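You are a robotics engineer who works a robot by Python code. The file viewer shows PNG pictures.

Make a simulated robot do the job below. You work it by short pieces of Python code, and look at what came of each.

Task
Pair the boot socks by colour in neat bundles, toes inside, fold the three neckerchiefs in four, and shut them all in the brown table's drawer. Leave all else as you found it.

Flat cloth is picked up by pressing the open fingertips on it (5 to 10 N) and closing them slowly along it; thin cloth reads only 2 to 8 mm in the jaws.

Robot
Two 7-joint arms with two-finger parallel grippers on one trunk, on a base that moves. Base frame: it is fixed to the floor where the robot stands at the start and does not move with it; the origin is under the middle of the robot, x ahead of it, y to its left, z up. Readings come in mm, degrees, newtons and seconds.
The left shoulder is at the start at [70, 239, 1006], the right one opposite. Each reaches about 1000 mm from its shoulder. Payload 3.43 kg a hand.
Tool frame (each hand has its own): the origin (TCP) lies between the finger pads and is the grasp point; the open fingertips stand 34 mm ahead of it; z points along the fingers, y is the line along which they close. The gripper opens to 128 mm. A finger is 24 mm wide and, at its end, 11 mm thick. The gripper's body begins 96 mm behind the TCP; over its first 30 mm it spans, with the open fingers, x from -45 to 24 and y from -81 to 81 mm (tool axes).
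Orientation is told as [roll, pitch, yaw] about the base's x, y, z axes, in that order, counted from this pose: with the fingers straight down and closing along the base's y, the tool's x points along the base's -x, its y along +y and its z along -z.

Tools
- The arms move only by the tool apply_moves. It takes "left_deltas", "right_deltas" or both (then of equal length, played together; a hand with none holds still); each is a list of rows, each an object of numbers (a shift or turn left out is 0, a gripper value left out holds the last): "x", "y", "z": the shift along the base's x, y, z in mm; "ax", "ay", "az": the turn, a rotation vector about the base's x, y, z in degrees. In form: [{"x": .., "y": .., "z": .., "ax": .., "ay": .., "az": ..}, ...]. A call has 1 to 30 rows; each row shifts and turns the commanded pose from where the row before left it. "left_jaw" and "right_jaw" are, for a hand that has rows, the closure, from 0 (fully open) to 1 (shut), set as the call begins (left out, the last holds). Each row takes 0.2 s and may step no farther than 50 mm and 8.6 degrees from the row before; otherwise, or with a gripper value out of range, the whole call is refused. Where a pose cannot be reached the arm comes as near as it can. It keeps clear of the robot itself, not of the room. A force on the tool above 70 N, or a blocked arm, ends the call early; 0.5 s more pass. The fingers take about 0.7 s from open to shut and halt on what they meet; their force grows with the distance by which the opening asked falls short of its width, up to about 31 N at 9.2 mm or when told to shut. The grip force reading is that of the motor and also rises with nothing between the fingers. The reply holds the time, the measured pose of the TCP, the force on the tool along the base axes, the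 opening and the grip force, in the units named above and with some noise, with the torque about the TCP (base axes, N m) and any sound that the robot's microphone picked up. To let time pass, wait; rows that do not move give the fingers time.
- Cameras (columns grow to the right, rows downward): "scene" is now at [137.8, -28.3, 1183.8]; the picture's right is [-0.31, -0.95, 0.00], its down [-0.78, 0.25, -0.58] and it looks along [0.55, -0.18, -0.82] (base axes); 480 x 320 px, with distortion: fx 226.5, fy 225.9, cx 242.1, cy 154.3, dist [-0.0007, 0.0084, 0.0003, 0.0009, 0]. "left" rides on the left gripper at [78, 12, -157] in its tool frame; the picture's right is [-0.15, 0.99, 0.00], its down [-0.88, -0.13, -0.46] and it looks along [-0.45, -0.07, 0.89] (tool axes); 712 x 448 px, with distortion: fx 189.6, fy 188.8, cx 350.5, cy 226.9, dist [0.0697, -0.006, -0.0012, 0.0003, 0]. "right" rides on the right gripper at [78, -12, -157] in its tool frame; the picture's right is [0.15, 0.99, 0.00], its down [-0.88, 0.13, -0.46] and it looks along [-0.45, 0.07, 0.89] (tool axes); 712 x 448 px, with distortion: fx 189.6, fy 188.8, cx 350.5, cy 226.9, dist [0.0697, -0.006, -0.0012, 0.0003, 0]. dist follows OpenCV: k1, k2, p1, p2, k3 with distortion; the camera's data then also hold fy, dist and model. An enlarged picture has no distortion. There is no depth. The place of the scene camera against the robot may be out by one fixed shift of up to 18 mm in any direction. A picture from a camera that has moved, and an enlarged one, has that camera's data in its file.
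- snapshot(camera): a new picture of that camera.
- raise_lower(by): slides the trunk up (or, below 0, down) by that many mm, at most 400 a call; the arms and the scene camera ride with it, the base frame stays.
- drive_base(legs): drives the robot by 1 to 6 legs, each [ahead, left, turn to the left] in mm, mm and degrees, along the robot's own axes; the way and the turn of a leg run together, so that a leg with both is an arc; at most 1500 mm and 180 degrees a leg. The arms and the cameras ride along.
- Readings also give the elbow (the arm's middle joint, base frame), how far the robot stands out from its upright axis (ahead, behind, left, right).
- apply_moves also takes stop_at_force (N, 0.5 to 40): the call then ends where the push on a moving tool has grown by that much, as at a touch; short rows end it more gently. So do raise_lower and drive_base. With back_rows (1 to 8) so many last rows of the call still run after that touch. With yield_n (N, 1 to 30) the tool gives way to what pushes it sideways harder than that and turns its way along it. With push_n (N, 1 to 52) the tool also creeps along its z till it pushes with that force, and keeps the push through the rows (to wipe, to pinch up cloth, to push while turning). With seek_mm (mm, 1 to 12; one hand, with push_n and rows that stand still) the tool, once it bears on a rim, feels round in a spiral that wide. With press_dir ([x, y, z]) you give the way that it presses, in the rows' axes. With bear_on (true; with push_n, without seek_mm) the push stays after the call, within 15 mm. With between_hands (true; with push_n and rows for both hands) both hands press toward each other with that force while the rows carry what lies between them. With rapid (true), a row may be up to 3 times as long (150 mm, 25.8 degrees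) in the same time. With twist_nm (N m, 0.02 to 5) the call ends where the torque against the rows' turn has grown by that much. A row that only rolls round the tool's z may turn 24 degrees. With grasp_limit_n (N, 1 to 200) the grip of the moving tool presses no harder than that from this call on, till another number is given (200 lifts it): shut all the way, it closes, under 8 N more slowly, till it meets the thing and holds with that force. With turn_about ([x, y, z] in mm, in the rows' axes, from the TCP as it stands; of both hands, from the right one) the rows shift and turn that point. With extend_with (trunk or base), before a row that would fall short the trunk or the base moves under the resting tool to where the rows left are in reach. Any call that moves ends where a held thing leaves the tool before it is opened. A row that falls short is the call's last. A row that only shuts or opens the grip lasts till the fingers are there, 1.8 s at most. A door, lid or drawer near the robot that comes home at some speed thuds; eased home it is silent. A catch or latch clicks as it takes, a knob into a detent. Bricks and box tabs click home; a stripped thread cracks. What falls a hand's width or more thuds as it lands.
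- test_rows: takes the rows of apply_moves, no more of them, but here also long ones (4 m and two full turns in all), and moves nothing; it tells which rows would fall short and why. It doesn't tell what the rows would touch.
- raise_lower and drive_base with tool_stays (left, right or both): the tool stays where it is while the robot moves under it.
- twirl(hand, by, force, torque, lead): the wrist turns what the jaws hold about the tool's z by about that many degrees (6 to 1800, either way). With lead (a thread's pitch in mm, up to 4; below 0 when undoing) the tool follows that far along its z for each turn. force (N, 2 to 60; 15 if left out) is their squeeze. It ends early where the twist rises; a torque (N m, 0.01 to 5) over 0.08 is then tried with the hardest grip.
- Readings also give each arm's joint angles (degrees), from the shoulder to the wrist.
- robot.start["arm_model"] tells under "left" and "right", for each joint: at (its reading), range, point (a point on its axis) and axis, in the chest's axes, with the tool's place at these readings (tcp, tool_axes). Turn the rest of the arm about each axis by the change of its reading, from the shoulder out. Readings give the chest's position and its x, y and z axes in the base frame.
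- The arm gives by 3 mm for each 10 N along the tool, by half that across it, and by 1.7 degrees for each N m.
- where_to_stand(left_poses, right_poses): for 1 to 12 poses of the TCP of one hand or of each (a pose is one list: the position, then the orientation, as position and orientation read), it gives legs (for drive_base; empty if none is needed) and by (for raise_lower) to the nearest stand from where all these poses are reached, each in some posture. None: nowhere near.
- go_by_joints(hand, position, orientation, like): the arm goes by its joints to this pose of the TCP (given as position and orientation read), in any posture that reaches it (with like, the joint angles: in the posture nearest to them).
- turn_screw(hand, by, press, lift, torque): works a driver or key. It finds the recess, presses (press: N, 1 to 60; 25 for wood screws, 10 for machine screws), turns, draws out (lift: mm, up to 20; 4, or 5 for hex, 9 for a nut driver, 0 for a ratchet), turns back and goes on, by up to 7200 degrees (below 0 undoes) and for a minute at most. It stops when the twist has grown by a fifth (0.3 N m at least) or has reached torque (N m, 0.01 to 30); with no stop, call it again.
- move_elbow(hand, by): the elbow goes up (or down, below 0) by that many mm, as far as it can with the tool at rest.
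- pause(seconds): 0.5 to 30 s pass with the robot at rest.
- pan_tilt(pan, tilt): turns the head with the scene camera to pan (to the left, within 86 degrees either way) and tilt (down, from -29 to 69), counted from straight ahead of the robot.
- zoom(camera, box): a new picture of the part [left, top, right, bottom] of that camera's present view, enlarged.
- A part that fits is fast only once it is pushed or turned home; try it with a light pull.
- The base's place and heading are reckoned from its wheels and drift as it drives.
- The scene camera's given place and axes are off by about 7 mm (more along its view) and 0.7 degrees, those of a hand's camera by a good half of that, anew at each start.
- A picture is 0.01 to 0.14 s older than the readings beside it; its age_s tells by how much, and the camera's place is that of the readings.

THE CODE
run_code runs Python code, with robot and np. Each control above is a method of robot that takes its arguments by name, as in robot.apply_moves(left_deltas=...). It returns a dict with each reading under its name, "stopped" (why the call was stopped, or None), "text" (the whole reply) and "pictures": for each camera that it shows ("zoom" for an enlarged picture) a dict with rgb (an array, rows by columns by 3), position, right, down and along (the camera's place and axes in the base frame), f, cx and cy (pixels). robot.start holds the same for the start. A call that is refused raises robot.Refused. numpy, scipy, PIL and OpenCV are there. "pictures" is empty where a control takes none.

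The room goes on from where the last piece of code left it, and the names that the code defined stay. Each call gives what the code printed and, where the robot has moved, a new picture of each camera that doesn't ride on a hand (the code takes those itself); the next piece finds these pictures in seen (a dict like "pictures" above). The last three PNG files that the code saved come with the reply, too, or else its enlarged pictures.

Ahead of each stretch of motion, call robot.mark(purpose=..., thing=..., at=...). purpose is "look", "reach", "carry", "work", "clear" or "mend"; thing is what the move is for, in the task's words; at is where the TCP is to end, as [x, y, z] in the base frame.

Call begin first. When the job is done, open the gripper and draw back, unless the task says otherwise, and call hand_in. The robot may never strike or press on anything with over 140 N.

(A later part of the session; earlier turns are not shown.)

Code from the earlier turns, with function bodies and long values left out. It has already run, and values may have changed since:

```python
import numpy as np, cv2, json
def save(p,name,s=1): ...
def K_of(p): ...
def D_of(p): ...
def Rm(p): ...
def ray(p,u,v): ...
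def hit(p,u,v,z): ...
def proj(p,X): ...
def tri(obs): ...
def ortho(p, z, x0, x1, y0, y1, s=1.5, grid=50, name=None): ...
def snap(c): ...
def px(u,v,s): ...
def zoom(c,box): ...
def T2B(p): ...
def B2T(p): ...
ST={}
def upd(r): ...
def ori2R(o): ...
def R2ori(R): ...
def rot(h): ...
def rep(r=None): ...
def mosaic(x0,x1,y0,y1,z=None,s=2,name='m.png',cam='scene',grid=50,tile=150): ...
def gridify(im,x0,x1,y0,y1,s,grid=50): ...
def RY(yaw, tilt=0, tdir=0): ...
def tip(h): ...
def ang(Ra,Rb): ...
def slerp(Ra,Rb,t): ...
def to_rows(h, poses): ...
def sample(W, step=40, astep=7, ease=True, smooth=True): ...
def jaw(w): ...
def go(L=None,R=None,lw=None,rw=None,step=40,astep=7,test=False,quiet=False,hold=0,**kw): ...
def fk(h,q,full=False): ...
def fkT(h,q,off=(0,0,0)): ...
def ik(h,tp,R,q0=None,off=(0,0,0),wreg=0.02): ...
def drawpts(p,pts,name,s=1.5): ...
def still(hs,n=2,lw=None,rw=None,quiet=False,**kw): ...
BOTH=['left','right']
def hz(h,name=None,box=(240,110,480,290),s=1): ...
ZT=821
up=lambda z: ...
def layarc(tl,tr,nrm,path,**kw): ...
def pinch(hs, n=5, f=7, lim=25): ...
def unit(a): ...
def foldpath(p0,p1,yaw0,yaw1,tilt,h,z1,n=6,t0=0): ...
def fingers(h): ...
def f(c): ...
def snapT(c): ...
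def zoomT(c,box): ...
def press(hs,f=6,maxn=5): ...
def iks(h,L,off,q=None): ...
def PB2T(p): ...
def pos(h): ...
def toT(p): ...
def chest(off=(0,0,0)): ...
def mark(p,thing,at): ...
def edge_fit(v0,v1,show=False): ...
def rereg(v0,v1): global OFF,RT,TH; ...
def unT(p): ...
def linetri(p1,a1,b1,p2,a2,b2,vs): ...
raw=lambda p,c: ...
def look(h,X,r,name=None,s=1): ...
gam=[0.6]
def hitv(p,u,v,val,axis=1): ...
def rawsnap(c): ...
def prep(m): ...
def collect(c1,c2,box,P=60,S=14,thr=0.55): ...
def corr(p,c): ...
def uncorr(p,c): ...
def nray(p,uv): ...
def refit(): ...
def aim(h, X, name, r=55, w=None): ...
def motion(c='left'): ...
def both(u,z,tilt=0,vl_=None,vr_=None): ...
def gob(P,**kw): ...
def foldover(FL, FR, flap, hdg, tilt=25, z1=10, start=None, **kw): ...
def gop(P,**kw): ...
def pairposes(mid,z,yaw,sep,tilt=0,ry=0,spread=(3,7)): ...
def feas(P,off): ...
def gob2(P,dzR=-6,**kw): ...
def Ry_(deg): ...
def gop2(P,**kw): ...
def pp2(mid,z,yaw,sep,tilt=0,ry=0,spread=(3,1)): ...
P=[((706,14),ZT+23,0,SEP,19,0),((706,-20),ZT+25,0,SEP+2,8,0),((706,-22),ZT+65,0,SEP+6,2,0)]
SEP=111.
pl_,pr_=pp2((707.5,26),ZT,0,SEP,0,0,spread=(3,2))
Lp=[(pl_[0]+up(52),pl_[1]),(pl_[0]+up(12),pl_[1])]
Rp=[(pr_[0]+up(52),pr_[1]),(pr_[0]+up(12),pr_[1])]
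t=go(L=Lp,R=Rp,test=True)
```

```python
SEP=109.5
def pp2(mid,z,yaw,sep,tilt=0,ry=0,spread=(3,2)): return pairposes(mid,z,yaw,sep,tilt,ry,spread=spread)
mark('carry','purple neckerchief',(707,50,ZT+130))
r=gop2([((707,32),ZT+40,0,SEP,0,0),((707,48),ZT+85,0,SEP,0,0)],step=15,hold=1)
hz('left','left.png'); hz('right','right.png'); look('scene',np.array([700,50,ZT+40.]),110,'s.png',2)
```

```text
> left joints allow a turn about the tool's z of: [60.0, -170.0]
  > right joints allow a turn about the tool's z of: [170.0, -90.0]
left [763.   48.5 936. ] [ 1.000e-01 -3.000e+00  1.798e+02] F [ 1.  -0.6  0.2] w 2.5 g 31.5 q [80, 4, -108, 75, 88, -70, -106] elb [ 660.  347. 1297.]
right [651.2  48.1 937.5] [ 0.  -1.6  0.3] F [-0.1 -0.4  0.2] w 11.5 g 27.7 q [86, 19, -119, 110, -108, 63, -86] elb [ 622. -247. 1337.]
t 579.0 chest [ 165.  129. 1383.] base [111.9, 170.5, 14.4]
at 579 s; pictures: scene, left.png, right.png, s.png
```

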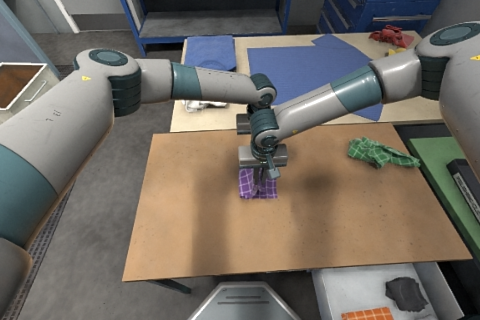

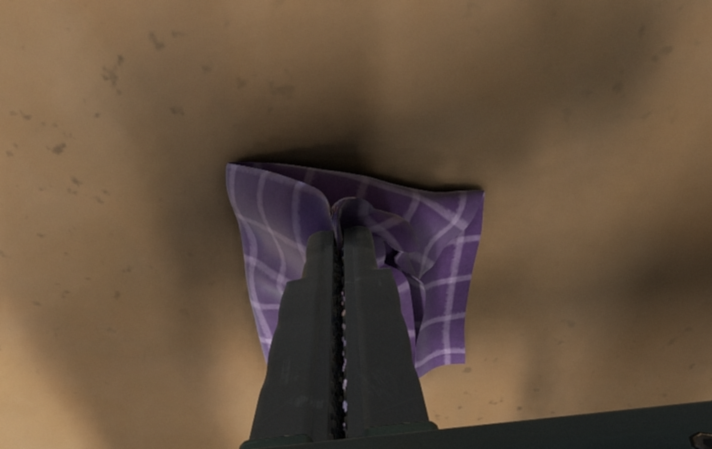

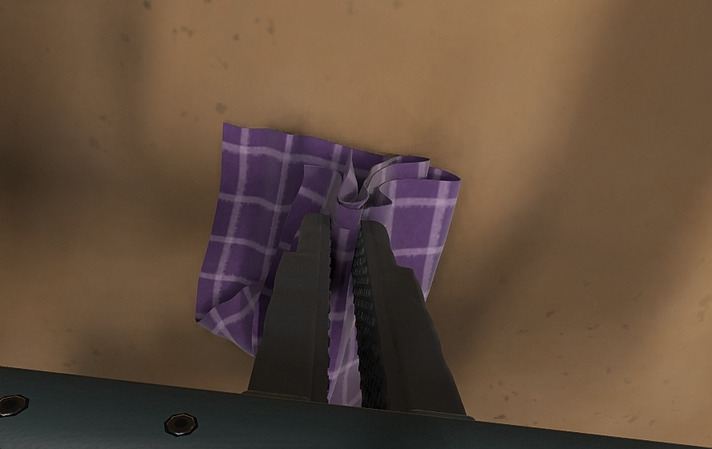

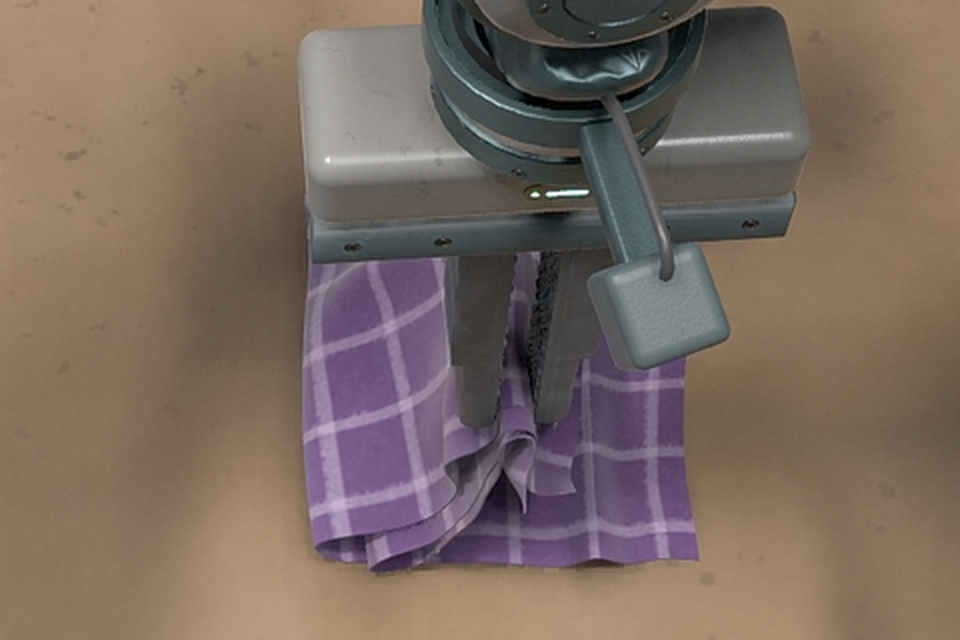

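```python
mark('mend','purple neckerchief',(707,22,ZT+39))
r=gop2([((707,22),ZT+52,0,SEP,0,0),((707,14),ZT+30,0,SEP,-3,0),((707,22),ZT+11,0,SEP+1,-2,0)],step=14,hold=1)
hz('left','left.png'); hz('right','right.png'); look('scene',np.array([690,40,ZT+10.]),100,'s.png',2)
```

```text
> left joints allow a turn about the tool's z of: [60.0, -170.0]
  > right joints allow a turn about the tool's z of: [170.0, -90.0]
left [764.4  23.1 865.8] [   2.1   -3.3 -179.9] F [ 0.7 -0.5  1.3] w 2.5 g 31.2 q [72, 0, -108, 63, 85, -66, -110] elb [ 644.  314. 1244.]
right [650.4  23.  865.9] [-1.9 -2.2 -0.1] F [ 0.4 -0.2  0.9] w 11.5 g 28.1 q [80, 19, -124, 104, -114, 60, -87] elb [ 616. -246. 1294.]
t 581.4 chest [ 165.  129. 1383.] base [111.9, 170.5, 14.4]
at 581 s; pictures: scene, left.png, right.png, s.png
```

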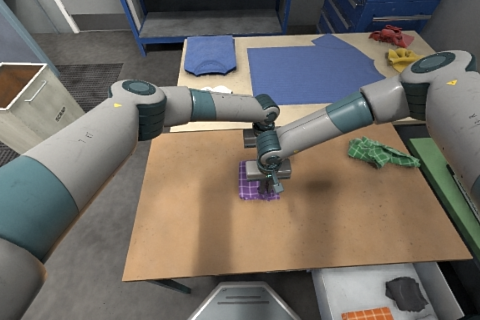

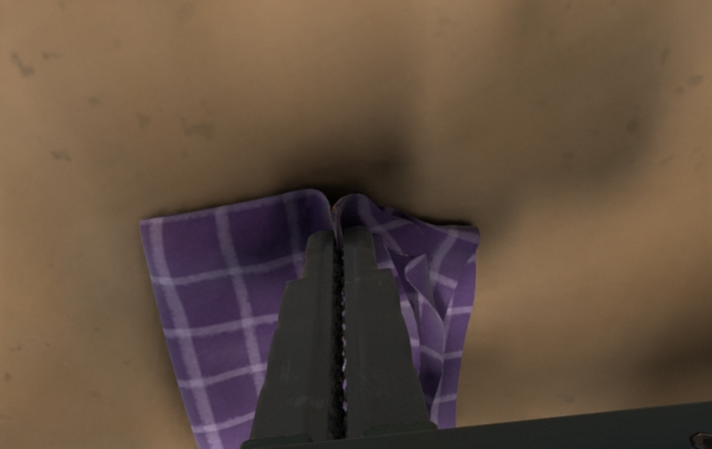

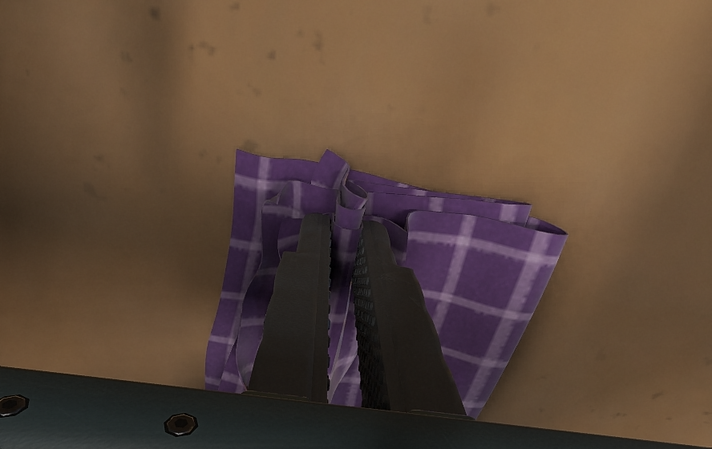

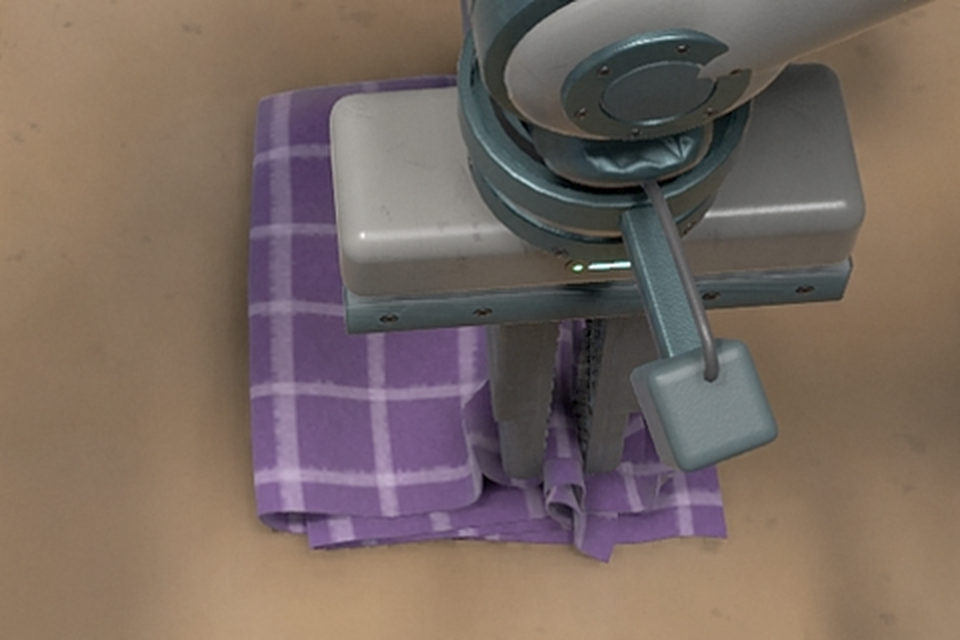

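```python
r=gop2([((707,12),ZT+11,0,SEP+1,0,0)],lw=30,rw=34,step=5,quiet=True)
r=gop2([((707,-42),ZT+11,0,SEP+1,0,0),((707,-40),ZT+70,0,SEP+8,0,0)],step=12,hold=1)
mosaic(590,850,-80,200,z=ZT+6,s=2.5,cam='scene',name='s.png',grid=25)
mosaic(600,820,-70,150,z=ZT+6,s=3.5,cam='left',name='left.png',grid=25); mosaic(600,820,-70,150,z=ZT+6,s=3.5,cam='right',name='right.png',grid=25)
```

```text
> left joints allow a turn about the tool's z of: [60.0, -280.0]
  > right joints allow a turn about the tool's z of: [300.0, -90.0]
left [767.7 -40.1 924.4] [-1.000e-01 -2.700e+00 -1.798e+02] F [ 1.  -1.2  0.2] w 29.5 g 0.1 q [77, -8, -107, 57, 89, -71, -109] elb [ 641.  253. 1277.]
right [647.2 -39.9 924.8] [ 0.  -2.1  0.3] F [-0.6 -0.6  0.1] w 34.6 g 0.1 q [87, 30, -124, 114, -112, 59, -91] elb [ 591. -319. 1345.]
t 585.3 chest [ 165.  128. 1383.] base [111.9, 170.5, 14.4]
at 585 s; pictures: scene, s.png, left.png, right.png
```

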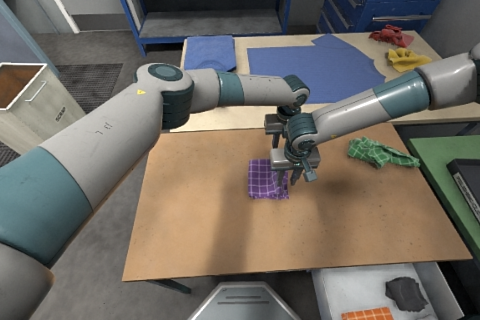

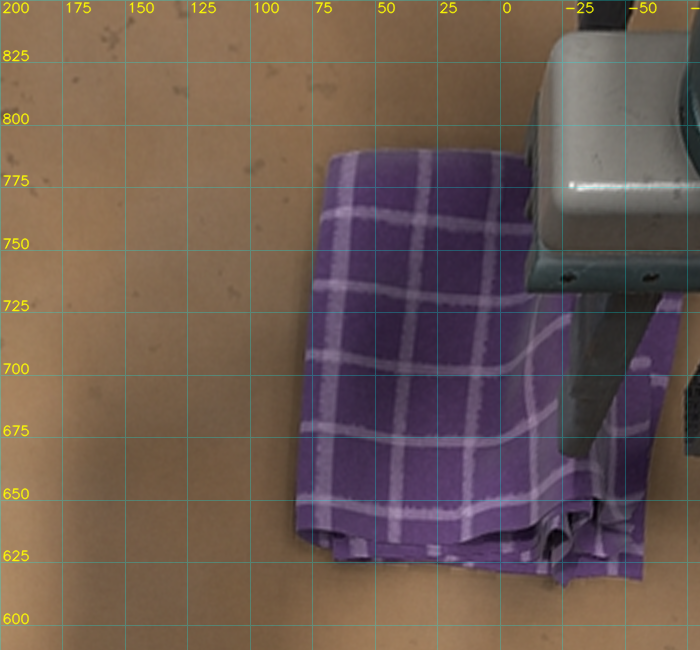

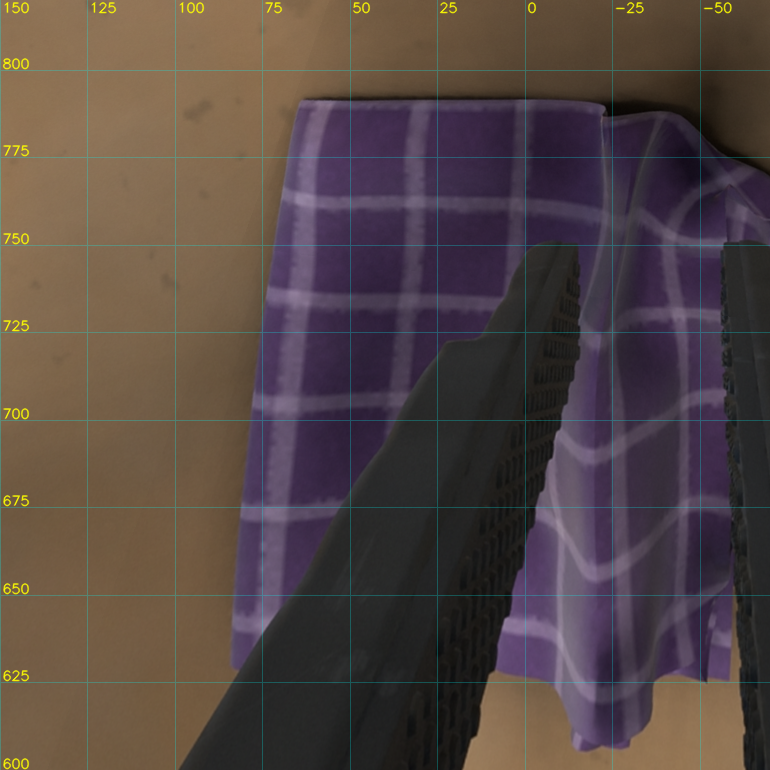

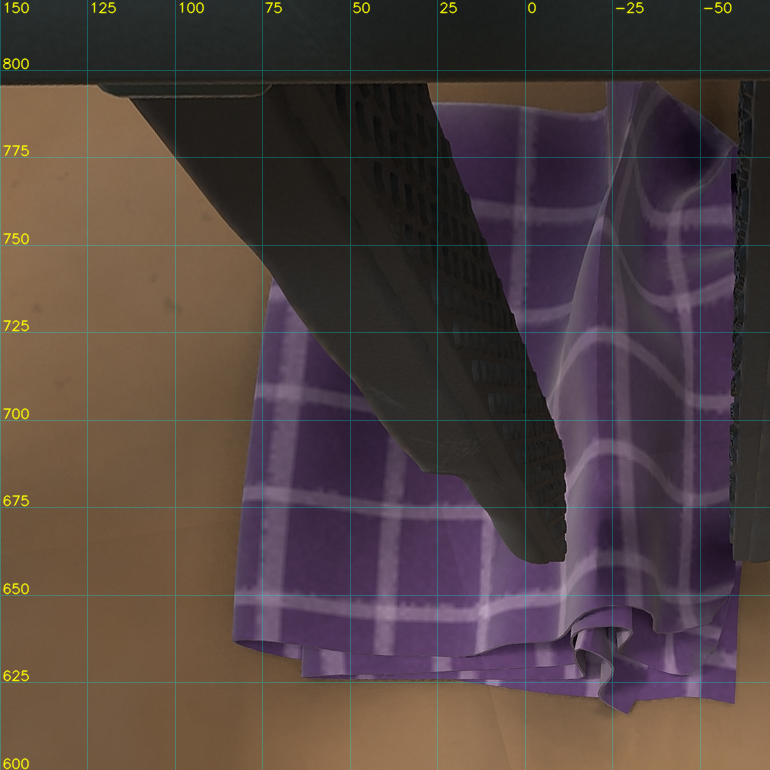

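```python
gam[0]=0.6
look('right',np.array([632,-20,ZT+10.]),42,'right.png',1.6); look('scene',np.array([640,5,ZT+10.]),62,'s.png',2.4); look('left',np.array([760,-45,ZT+10.]),50,'left.png',1.6)
gam[0]=0.75
```

```text
at 585 s; pictures: right.png, s.png, left.png
```

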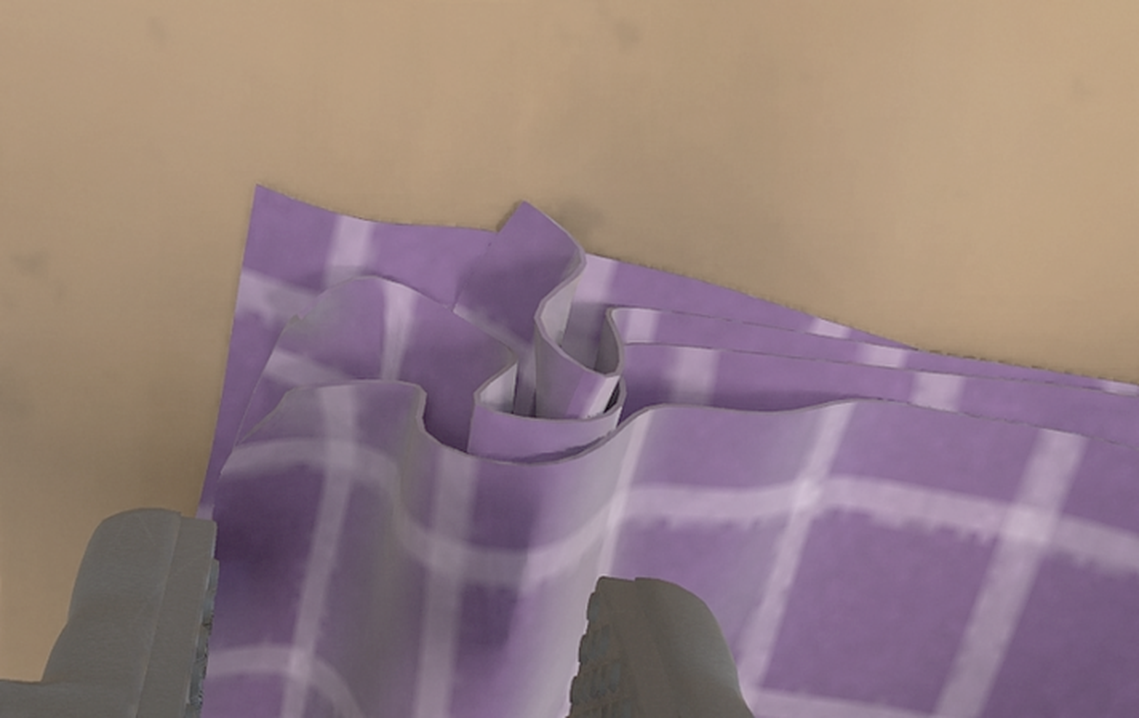

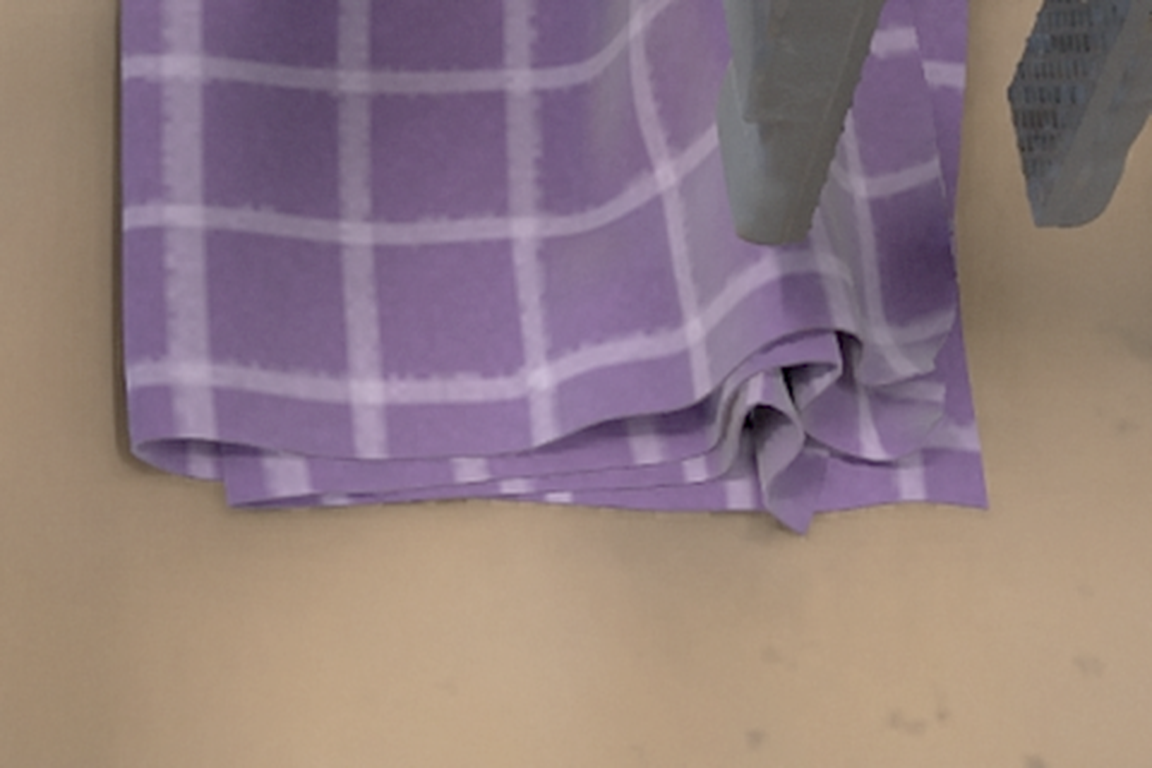

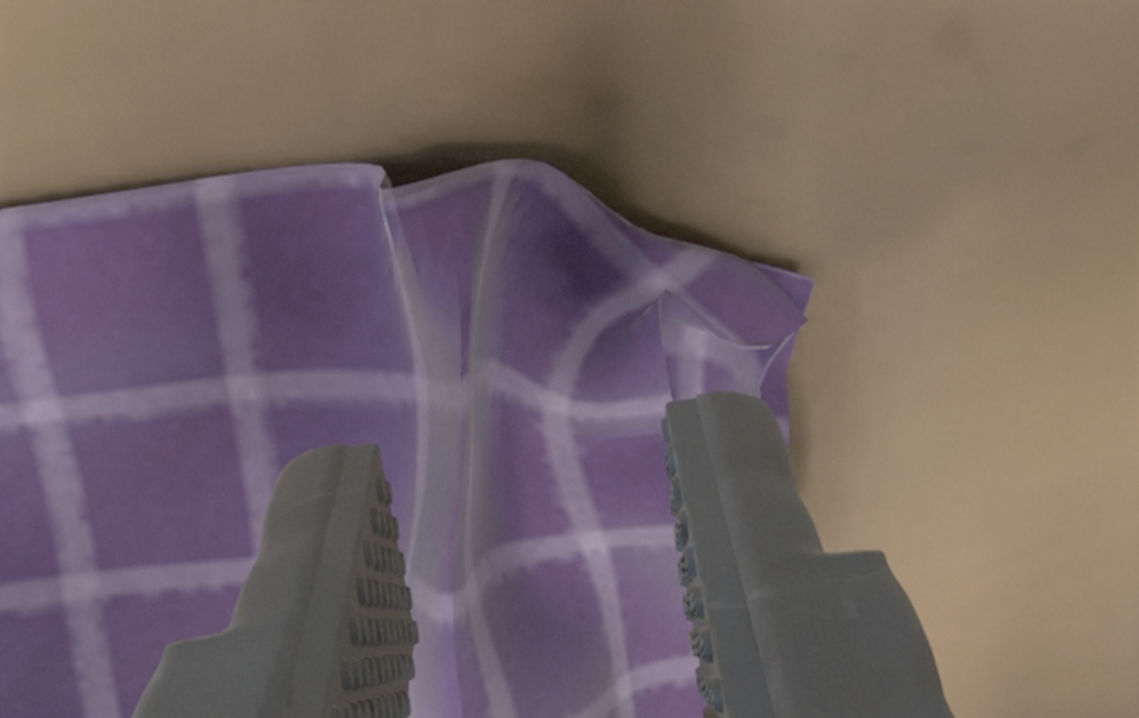

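```python
RLv=pp2((707,0),ZT,0,SEP,0,0)[0][1]; RRv=pp2((707,0),ZT,0,SEP,0,0)[1][1]
GL=np.array([761,-30,ZT]); GR=np.array([651,-24,ZT])
mark('mend','purple neckerchief',(706,-27,ZT+38))
r=go(L=[(GL+up(38),RLv),(GL+up(11),RLv)],R=[(GR+up(38),RRv),(GR+up(11),RRv)],lw=34,rw=31,step=18,quiet=True)
r=go(L=[(GL+up(6),RLv)],R=[(GR+up(6),RRv)],push_n=7,hold=3,quiet=True)
for i in range(3):
    if min(ST['left_force'][2],ST['right_force'][2])>5: break
    still(BOTH,3,push_n=7,quiet=True)
for h in BOTH: print(tip(h).round(1),ST[h+'_force'])
hz('left','left.png',box=(280,150,440,260)); hz('right','right.png',box=(280,150,440,260))
```

```text
[760.9 -30.9 823.2] [0.4, 0.5, 6.8]
[650.9 -24.  823.9] [0.3, -0.9, 6.2]
at 589 s; pictures: scene, left.png, right.png
```

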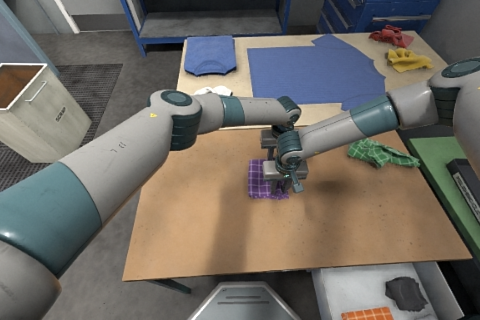

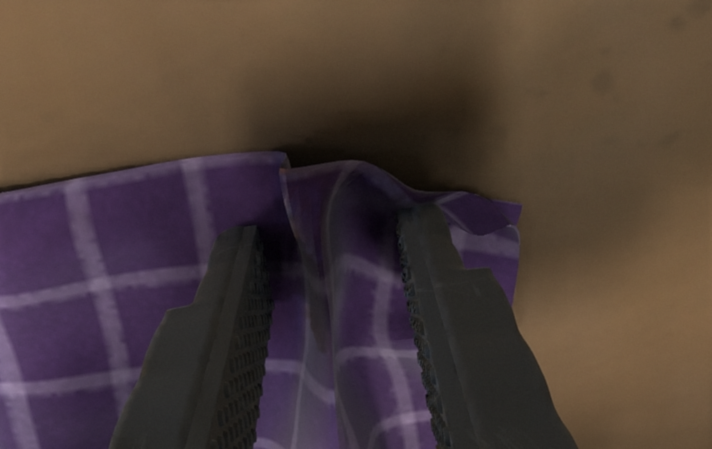

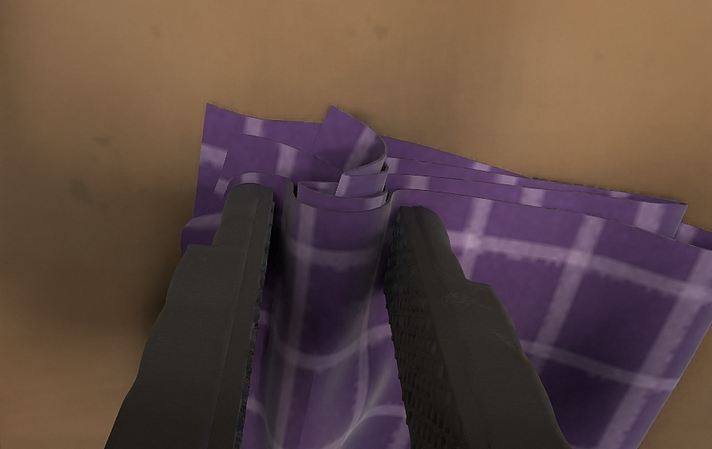

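```python
for a,b in ((46,45),(58,59),(68,72)):
    r=still(BOTH,2,lw=a,rw=b,push_n=7,quiet=True)
for h in BOTH: print(tip(h).round(1),ST[h+'_force'],ST[h+'_width'])
hz('left','left.png',box=(260,140,460,270)); hz('right','right.png',box=(260,140,460,270)); look('scene',np.array([660,0,ZT+10.]),85,'s.png',2.2)
```

```text
[761.  -30.4 823.1] [-0.4, 1.5, 6.1] 67.7
[651.3 -24.1 823.6] [0.2, -1.8, 6.8] 71.6
at 596 s; pictures: scene, left.png, right.png, s.png
```

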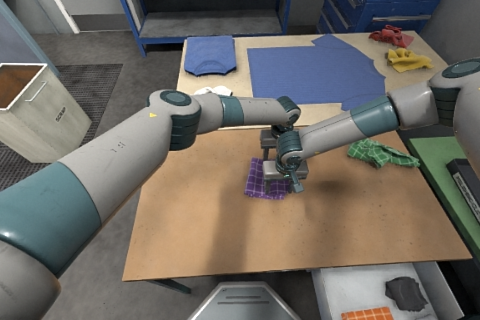

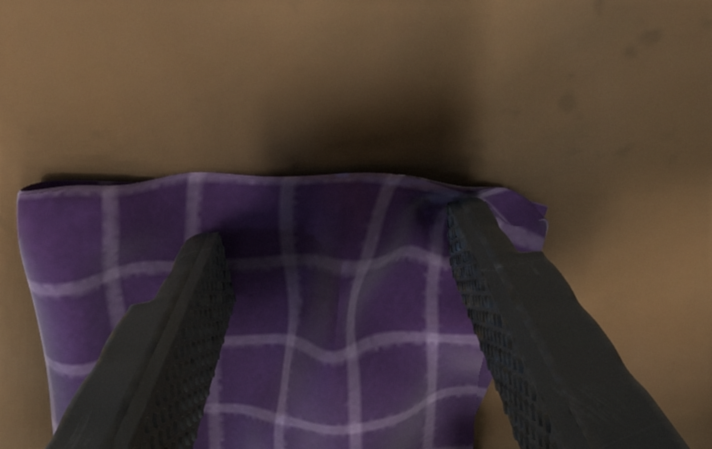

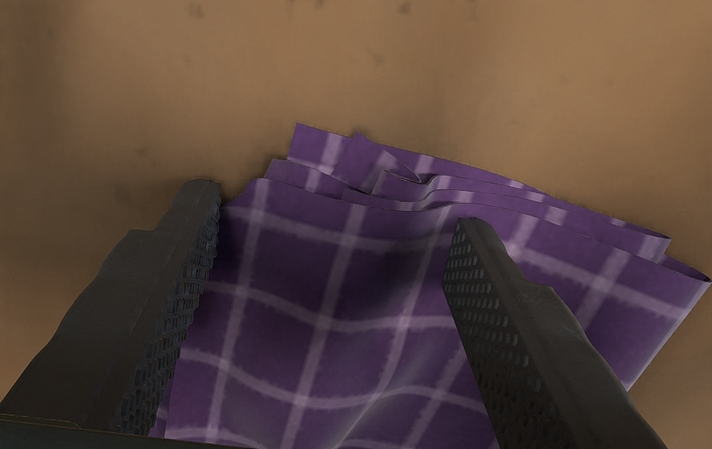

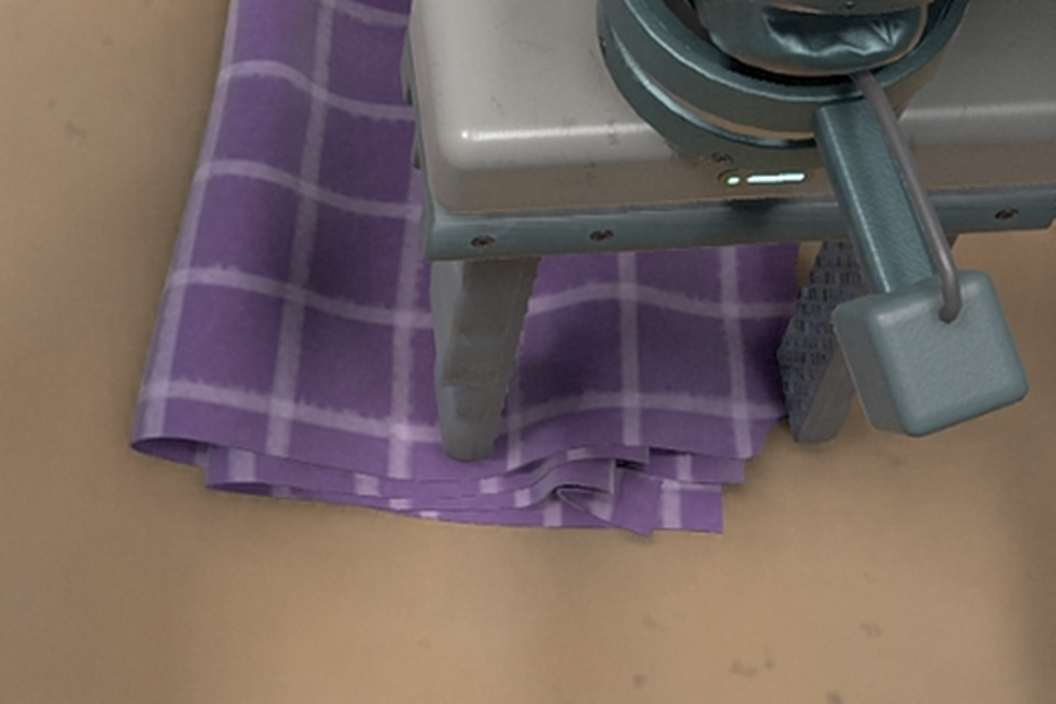

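```python
Lp=[((765,-25,ZT+50),RLv),((770,120,950),RY(-165,8,-90)),((720,300,1010),RY(-125,30,-90)),((670,400,1030),RY(-92,55,-90))]
Rp=[((651,-22,ZT+45),RRv),((655,-10,ZT+75),RRv),((685,35,ZT+85),RY(-6,0,0)),((708,62,ZT+62),RY(-9,0,0))]
t=go(L=Lp,R=Rp,test=True)
if 'every row' in str(t):
    mark('reach','purple neckerchief',(708,62,ZT+96))
    r=go(L=Lp,R=Rp,lw=30,rw=36,step=35,hold=1)
    mosaic(600,820,-100,130,z=ZT+8,s=3.5,cam='scene',name='s.png',grid=25); mosaic(600,820,-100,130,z=ZT+8,s=3.5,cam='right',name='right.png',grid=25)
    look('left',np.array([710,50,ZT+10.]),110,'left.png',1.4)
```

```text
19 rows: every row is in reach
  > left joints allow a turn about the tool's z of: [80.0, -280.0]
  > right joints allow a turn about the tool's z of: [270.0, -80.0]
left [ 668.8  428.4 1046.1] [  2.3 -55.1 -92.8] F [ 2.1 -4.7  1.9] w 29.5 g 0.0 q [61, 75, -87, 102, 139, -51, -93] elb [ 388.  764. 1317.]
right [708.4  61.4 915. ] [-0.6  0.  -8.6] F [-0.4 -0.4  0.6] w 35.6 g 0.1 q [83, 16, -118, 95, -101, 62, -90] elb [ 628. -220. 1319.]
t 600.9 chest [ 164.  132. 1384.] base [111.9, 170.5, 14.4]
at 601 s; pictures: scene, s.png, right.png, left.png
```

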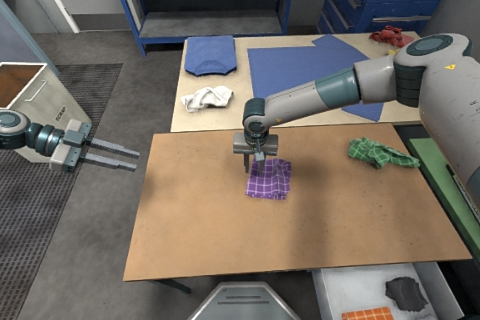

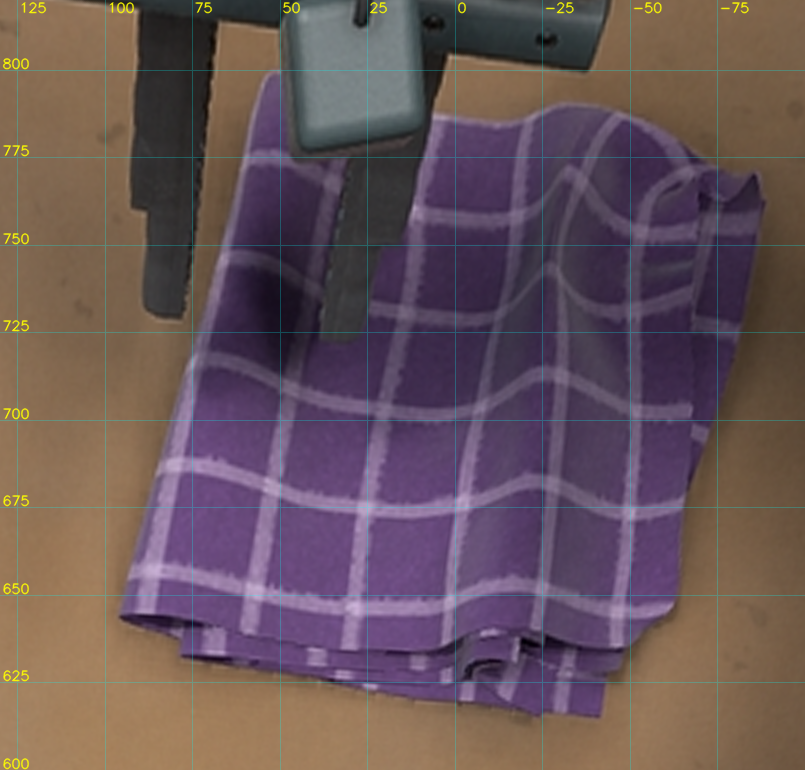

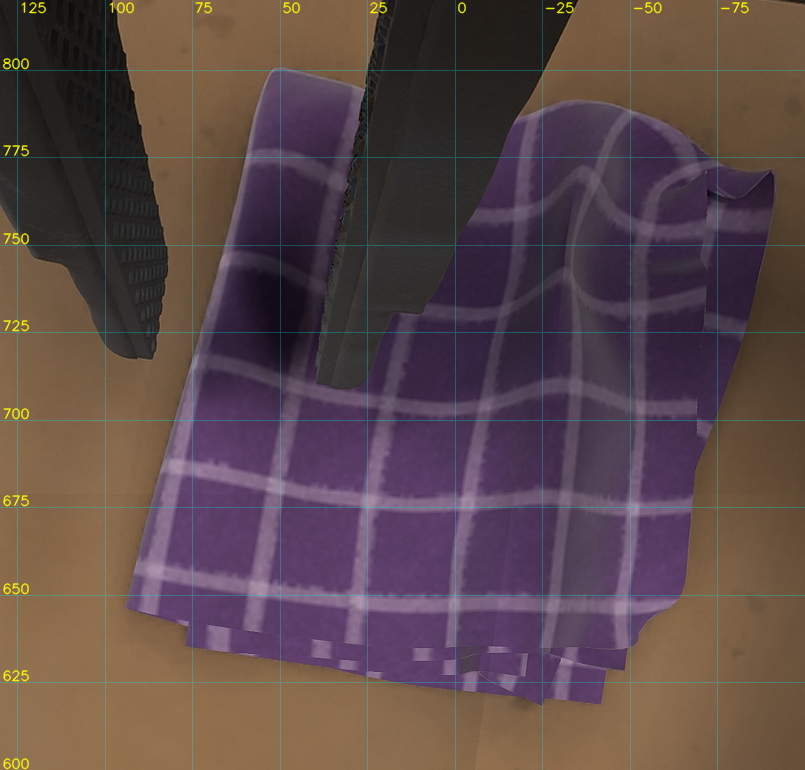

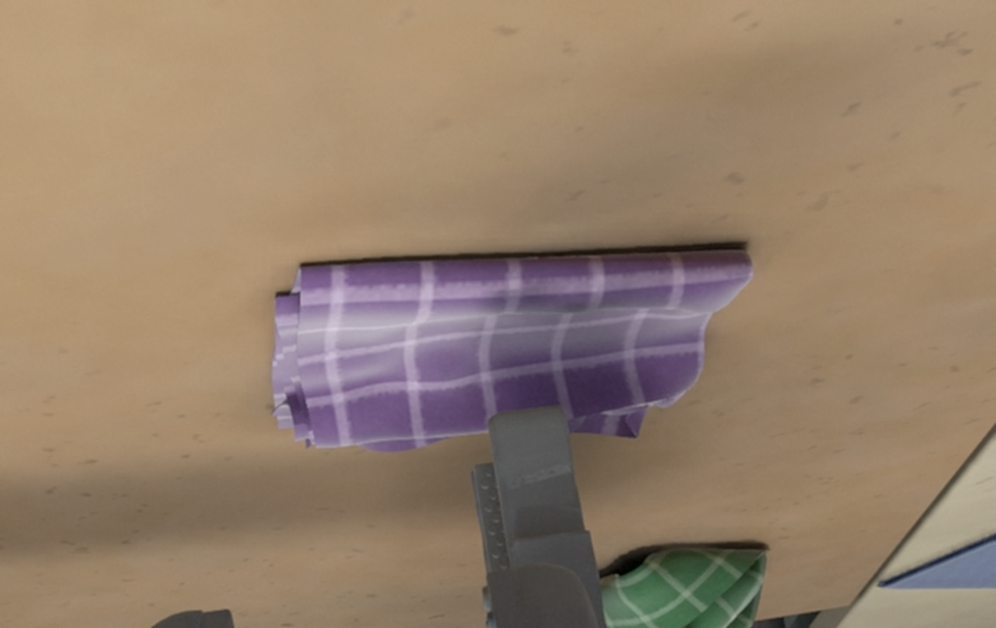

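```python
Rg=RY(-14,4,256); G=np.array([705,57.5,ZT])
r=go(R=[(G+up(28),Rg),(G+up(10),Rg)],rw=38,step=16,quiet=True)
r=go(R=[(G+up(5),Rg)],push_n=8,hold=3,quiet=True)
for i in range(3):
    if ST['right_force'][2]>5.5: break
    still(['right'],3,push_n=8,quiet=True)
print(tip('right').round(1),ST['right_force'])
hz('right','a.png',box=(260,150,460,280))
r=still(['right'],6,rw=0,push_n=8,grasp_limit_n=31)
hz('right','right.png',box=(260,150,460,280)); look('scene',np.array([670,40,ZT+10.]),85,'s.png',2.2)
```

```text
[705.7  57.5 823.3] [-0.7, -1.5, 9.6]
  > right joints allow a turn about the tool's z of: [300.0, -80.0]
left [ 669.   428.  1046.3] [  2.3 -55.1 -92.9] F [ 2.  -4.6  2.2] w 29.5 g 0.1 q [62, 74, -87, 102, 139, -51, -93] elb [ 388.  764. 1316.]
right [706.   60.2 856.8] [ -4.1  -0.4 -13.7] F [ 0.4 -0.5  8.5] w 2.2 g 12.2 q [78, 12, -120, 88, -103, 62, -86] elb [ 625. -195. 1279.]
t 609.7 chest [ 163.  132. 1384.] base [111.9, 170.5, 14.4]
at 610 s; pictures: scene, a.png, right.png, s.png
```

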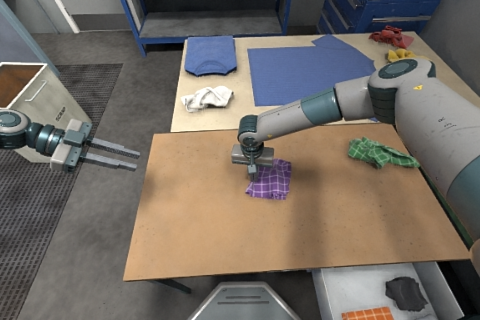

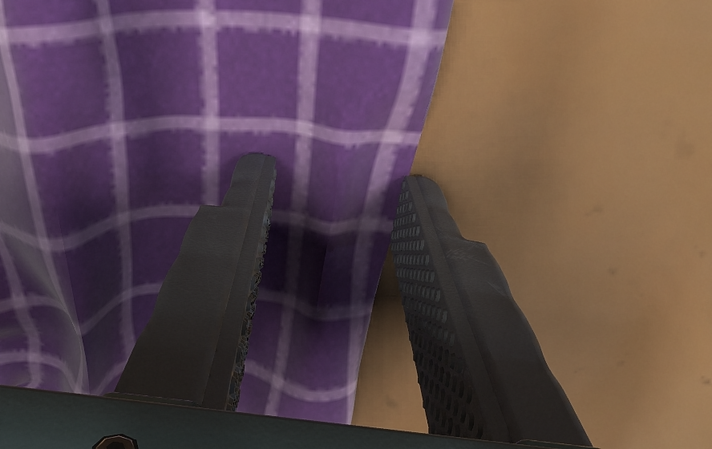

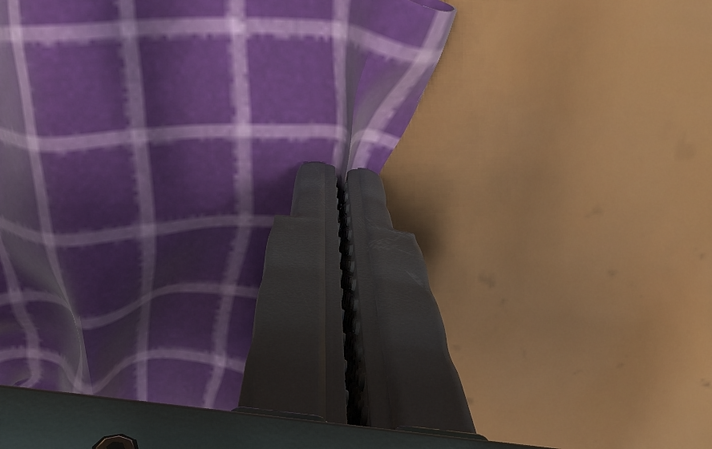

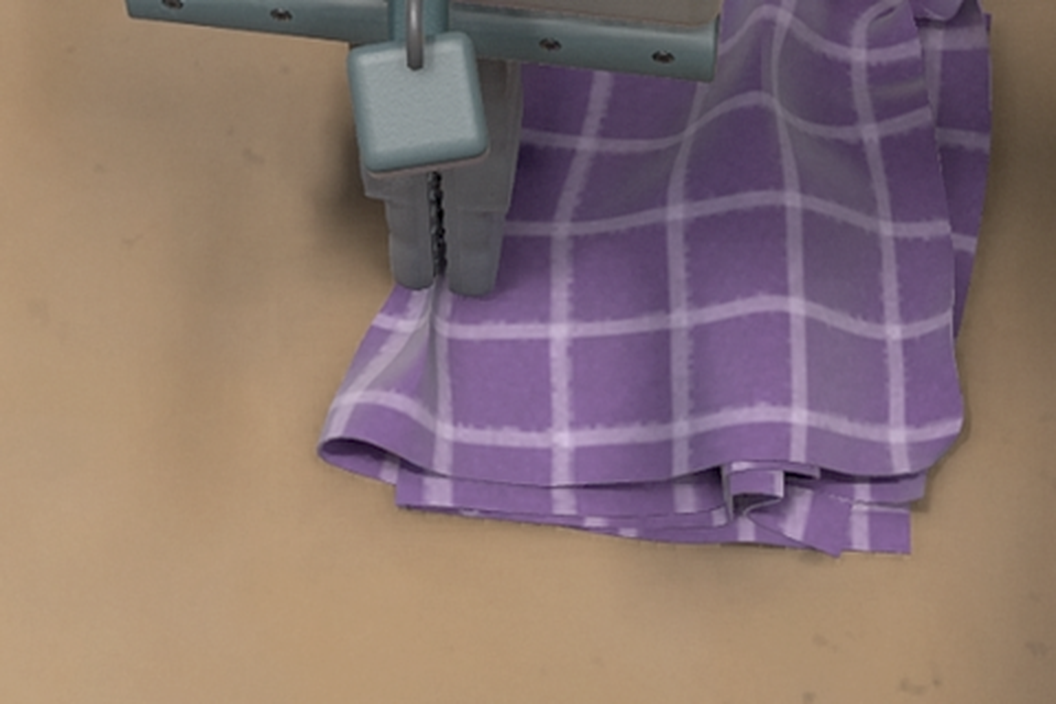

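```python
Rg=RY(-14,1,256); n_=np.array([0.242,0.970,0]); G=np.array([705,57.5,ZT])+n_*2
mark('mend','purple neckerchief',G+up(38))
still(['right'],2,rw=38,push_n=4,quiet=True)
r=go(R=[(G+up(27),Rg)],rw=50,step=14,quiet=True,hold=1)
aim('right',G+up(2),'a.png')
mosaic(640,780,0,120,z=ZT+10,s=5,cam='right',name='right.png',grid=10); look('left',np.array([705,60,ZT+10.]),70,'left.png',1.4)
```

```text
at 612 s; pictures: scene, a.png, right.png, left.png
```

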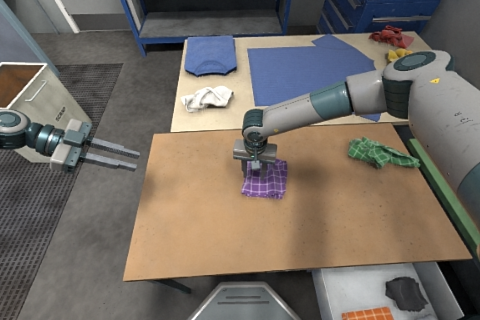

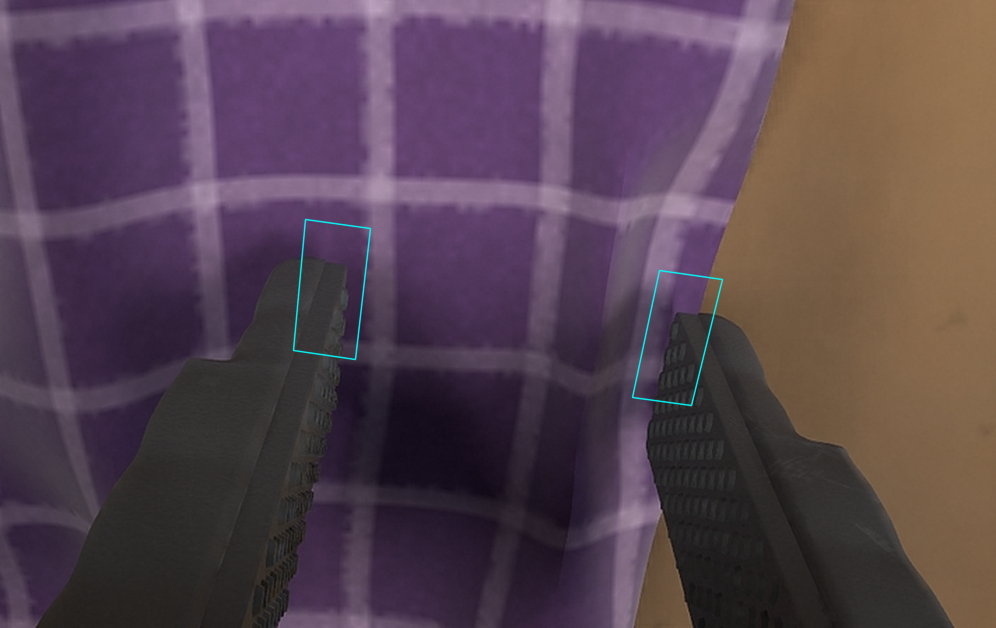

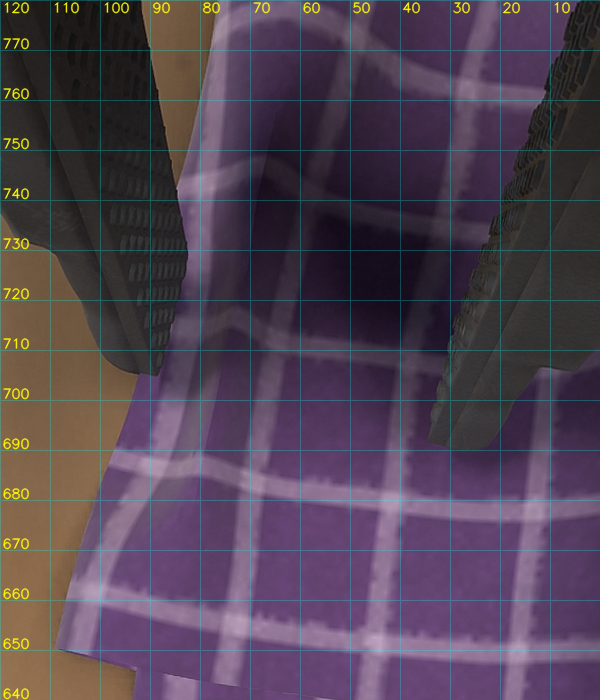

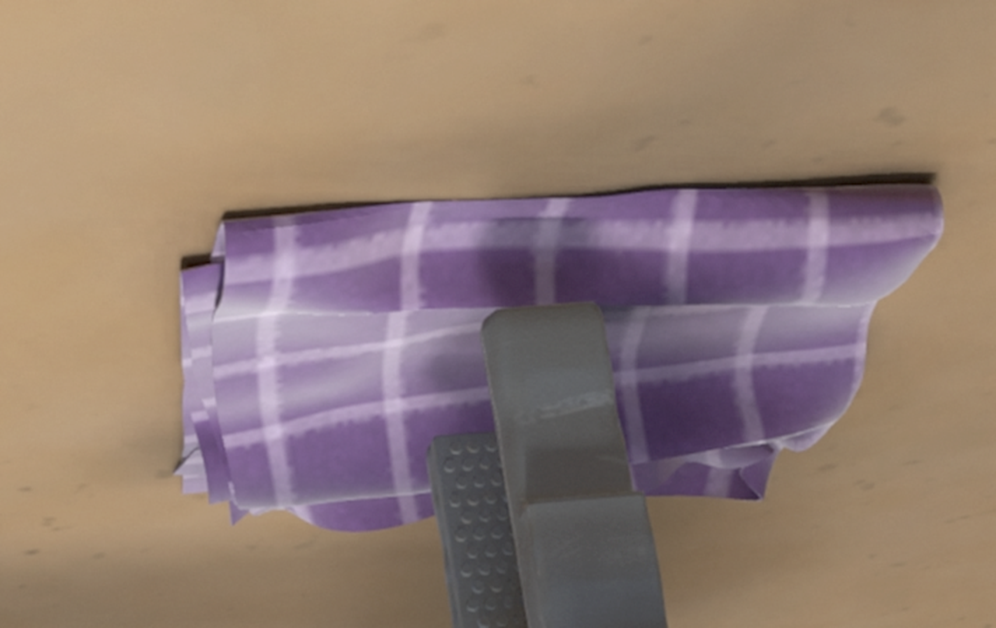

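```python
Rg=RY(-14,2.2,256); G=np.array([707,72.5,ZT])
r=go(R=[(G+up(20),Rg),(G+up(9),Rg)],step=12,quiet=True)
r=go(R=[(G+up(5),Rg)],push_n=8,hold=3,quiet=True)
for i in range(3):
    if ST['right_force'][2]>5.5: break
    still(['right'],3,push_n=8,quiet=True)
print(tip('right').round(1),ST['right_force'],ST['right_moment'])
hz('right','a.png',box=(260,150,460,280)); look('left',np.array([705,85,ZT+5.]),45,'left.png',1.4)
```

```text
[706.7  72.4 822.2] [-0.3, -1.6, 8.4] [0.12, 0.03, -0.02]
at 615 s; pictures: scene, a.png, left.png
```

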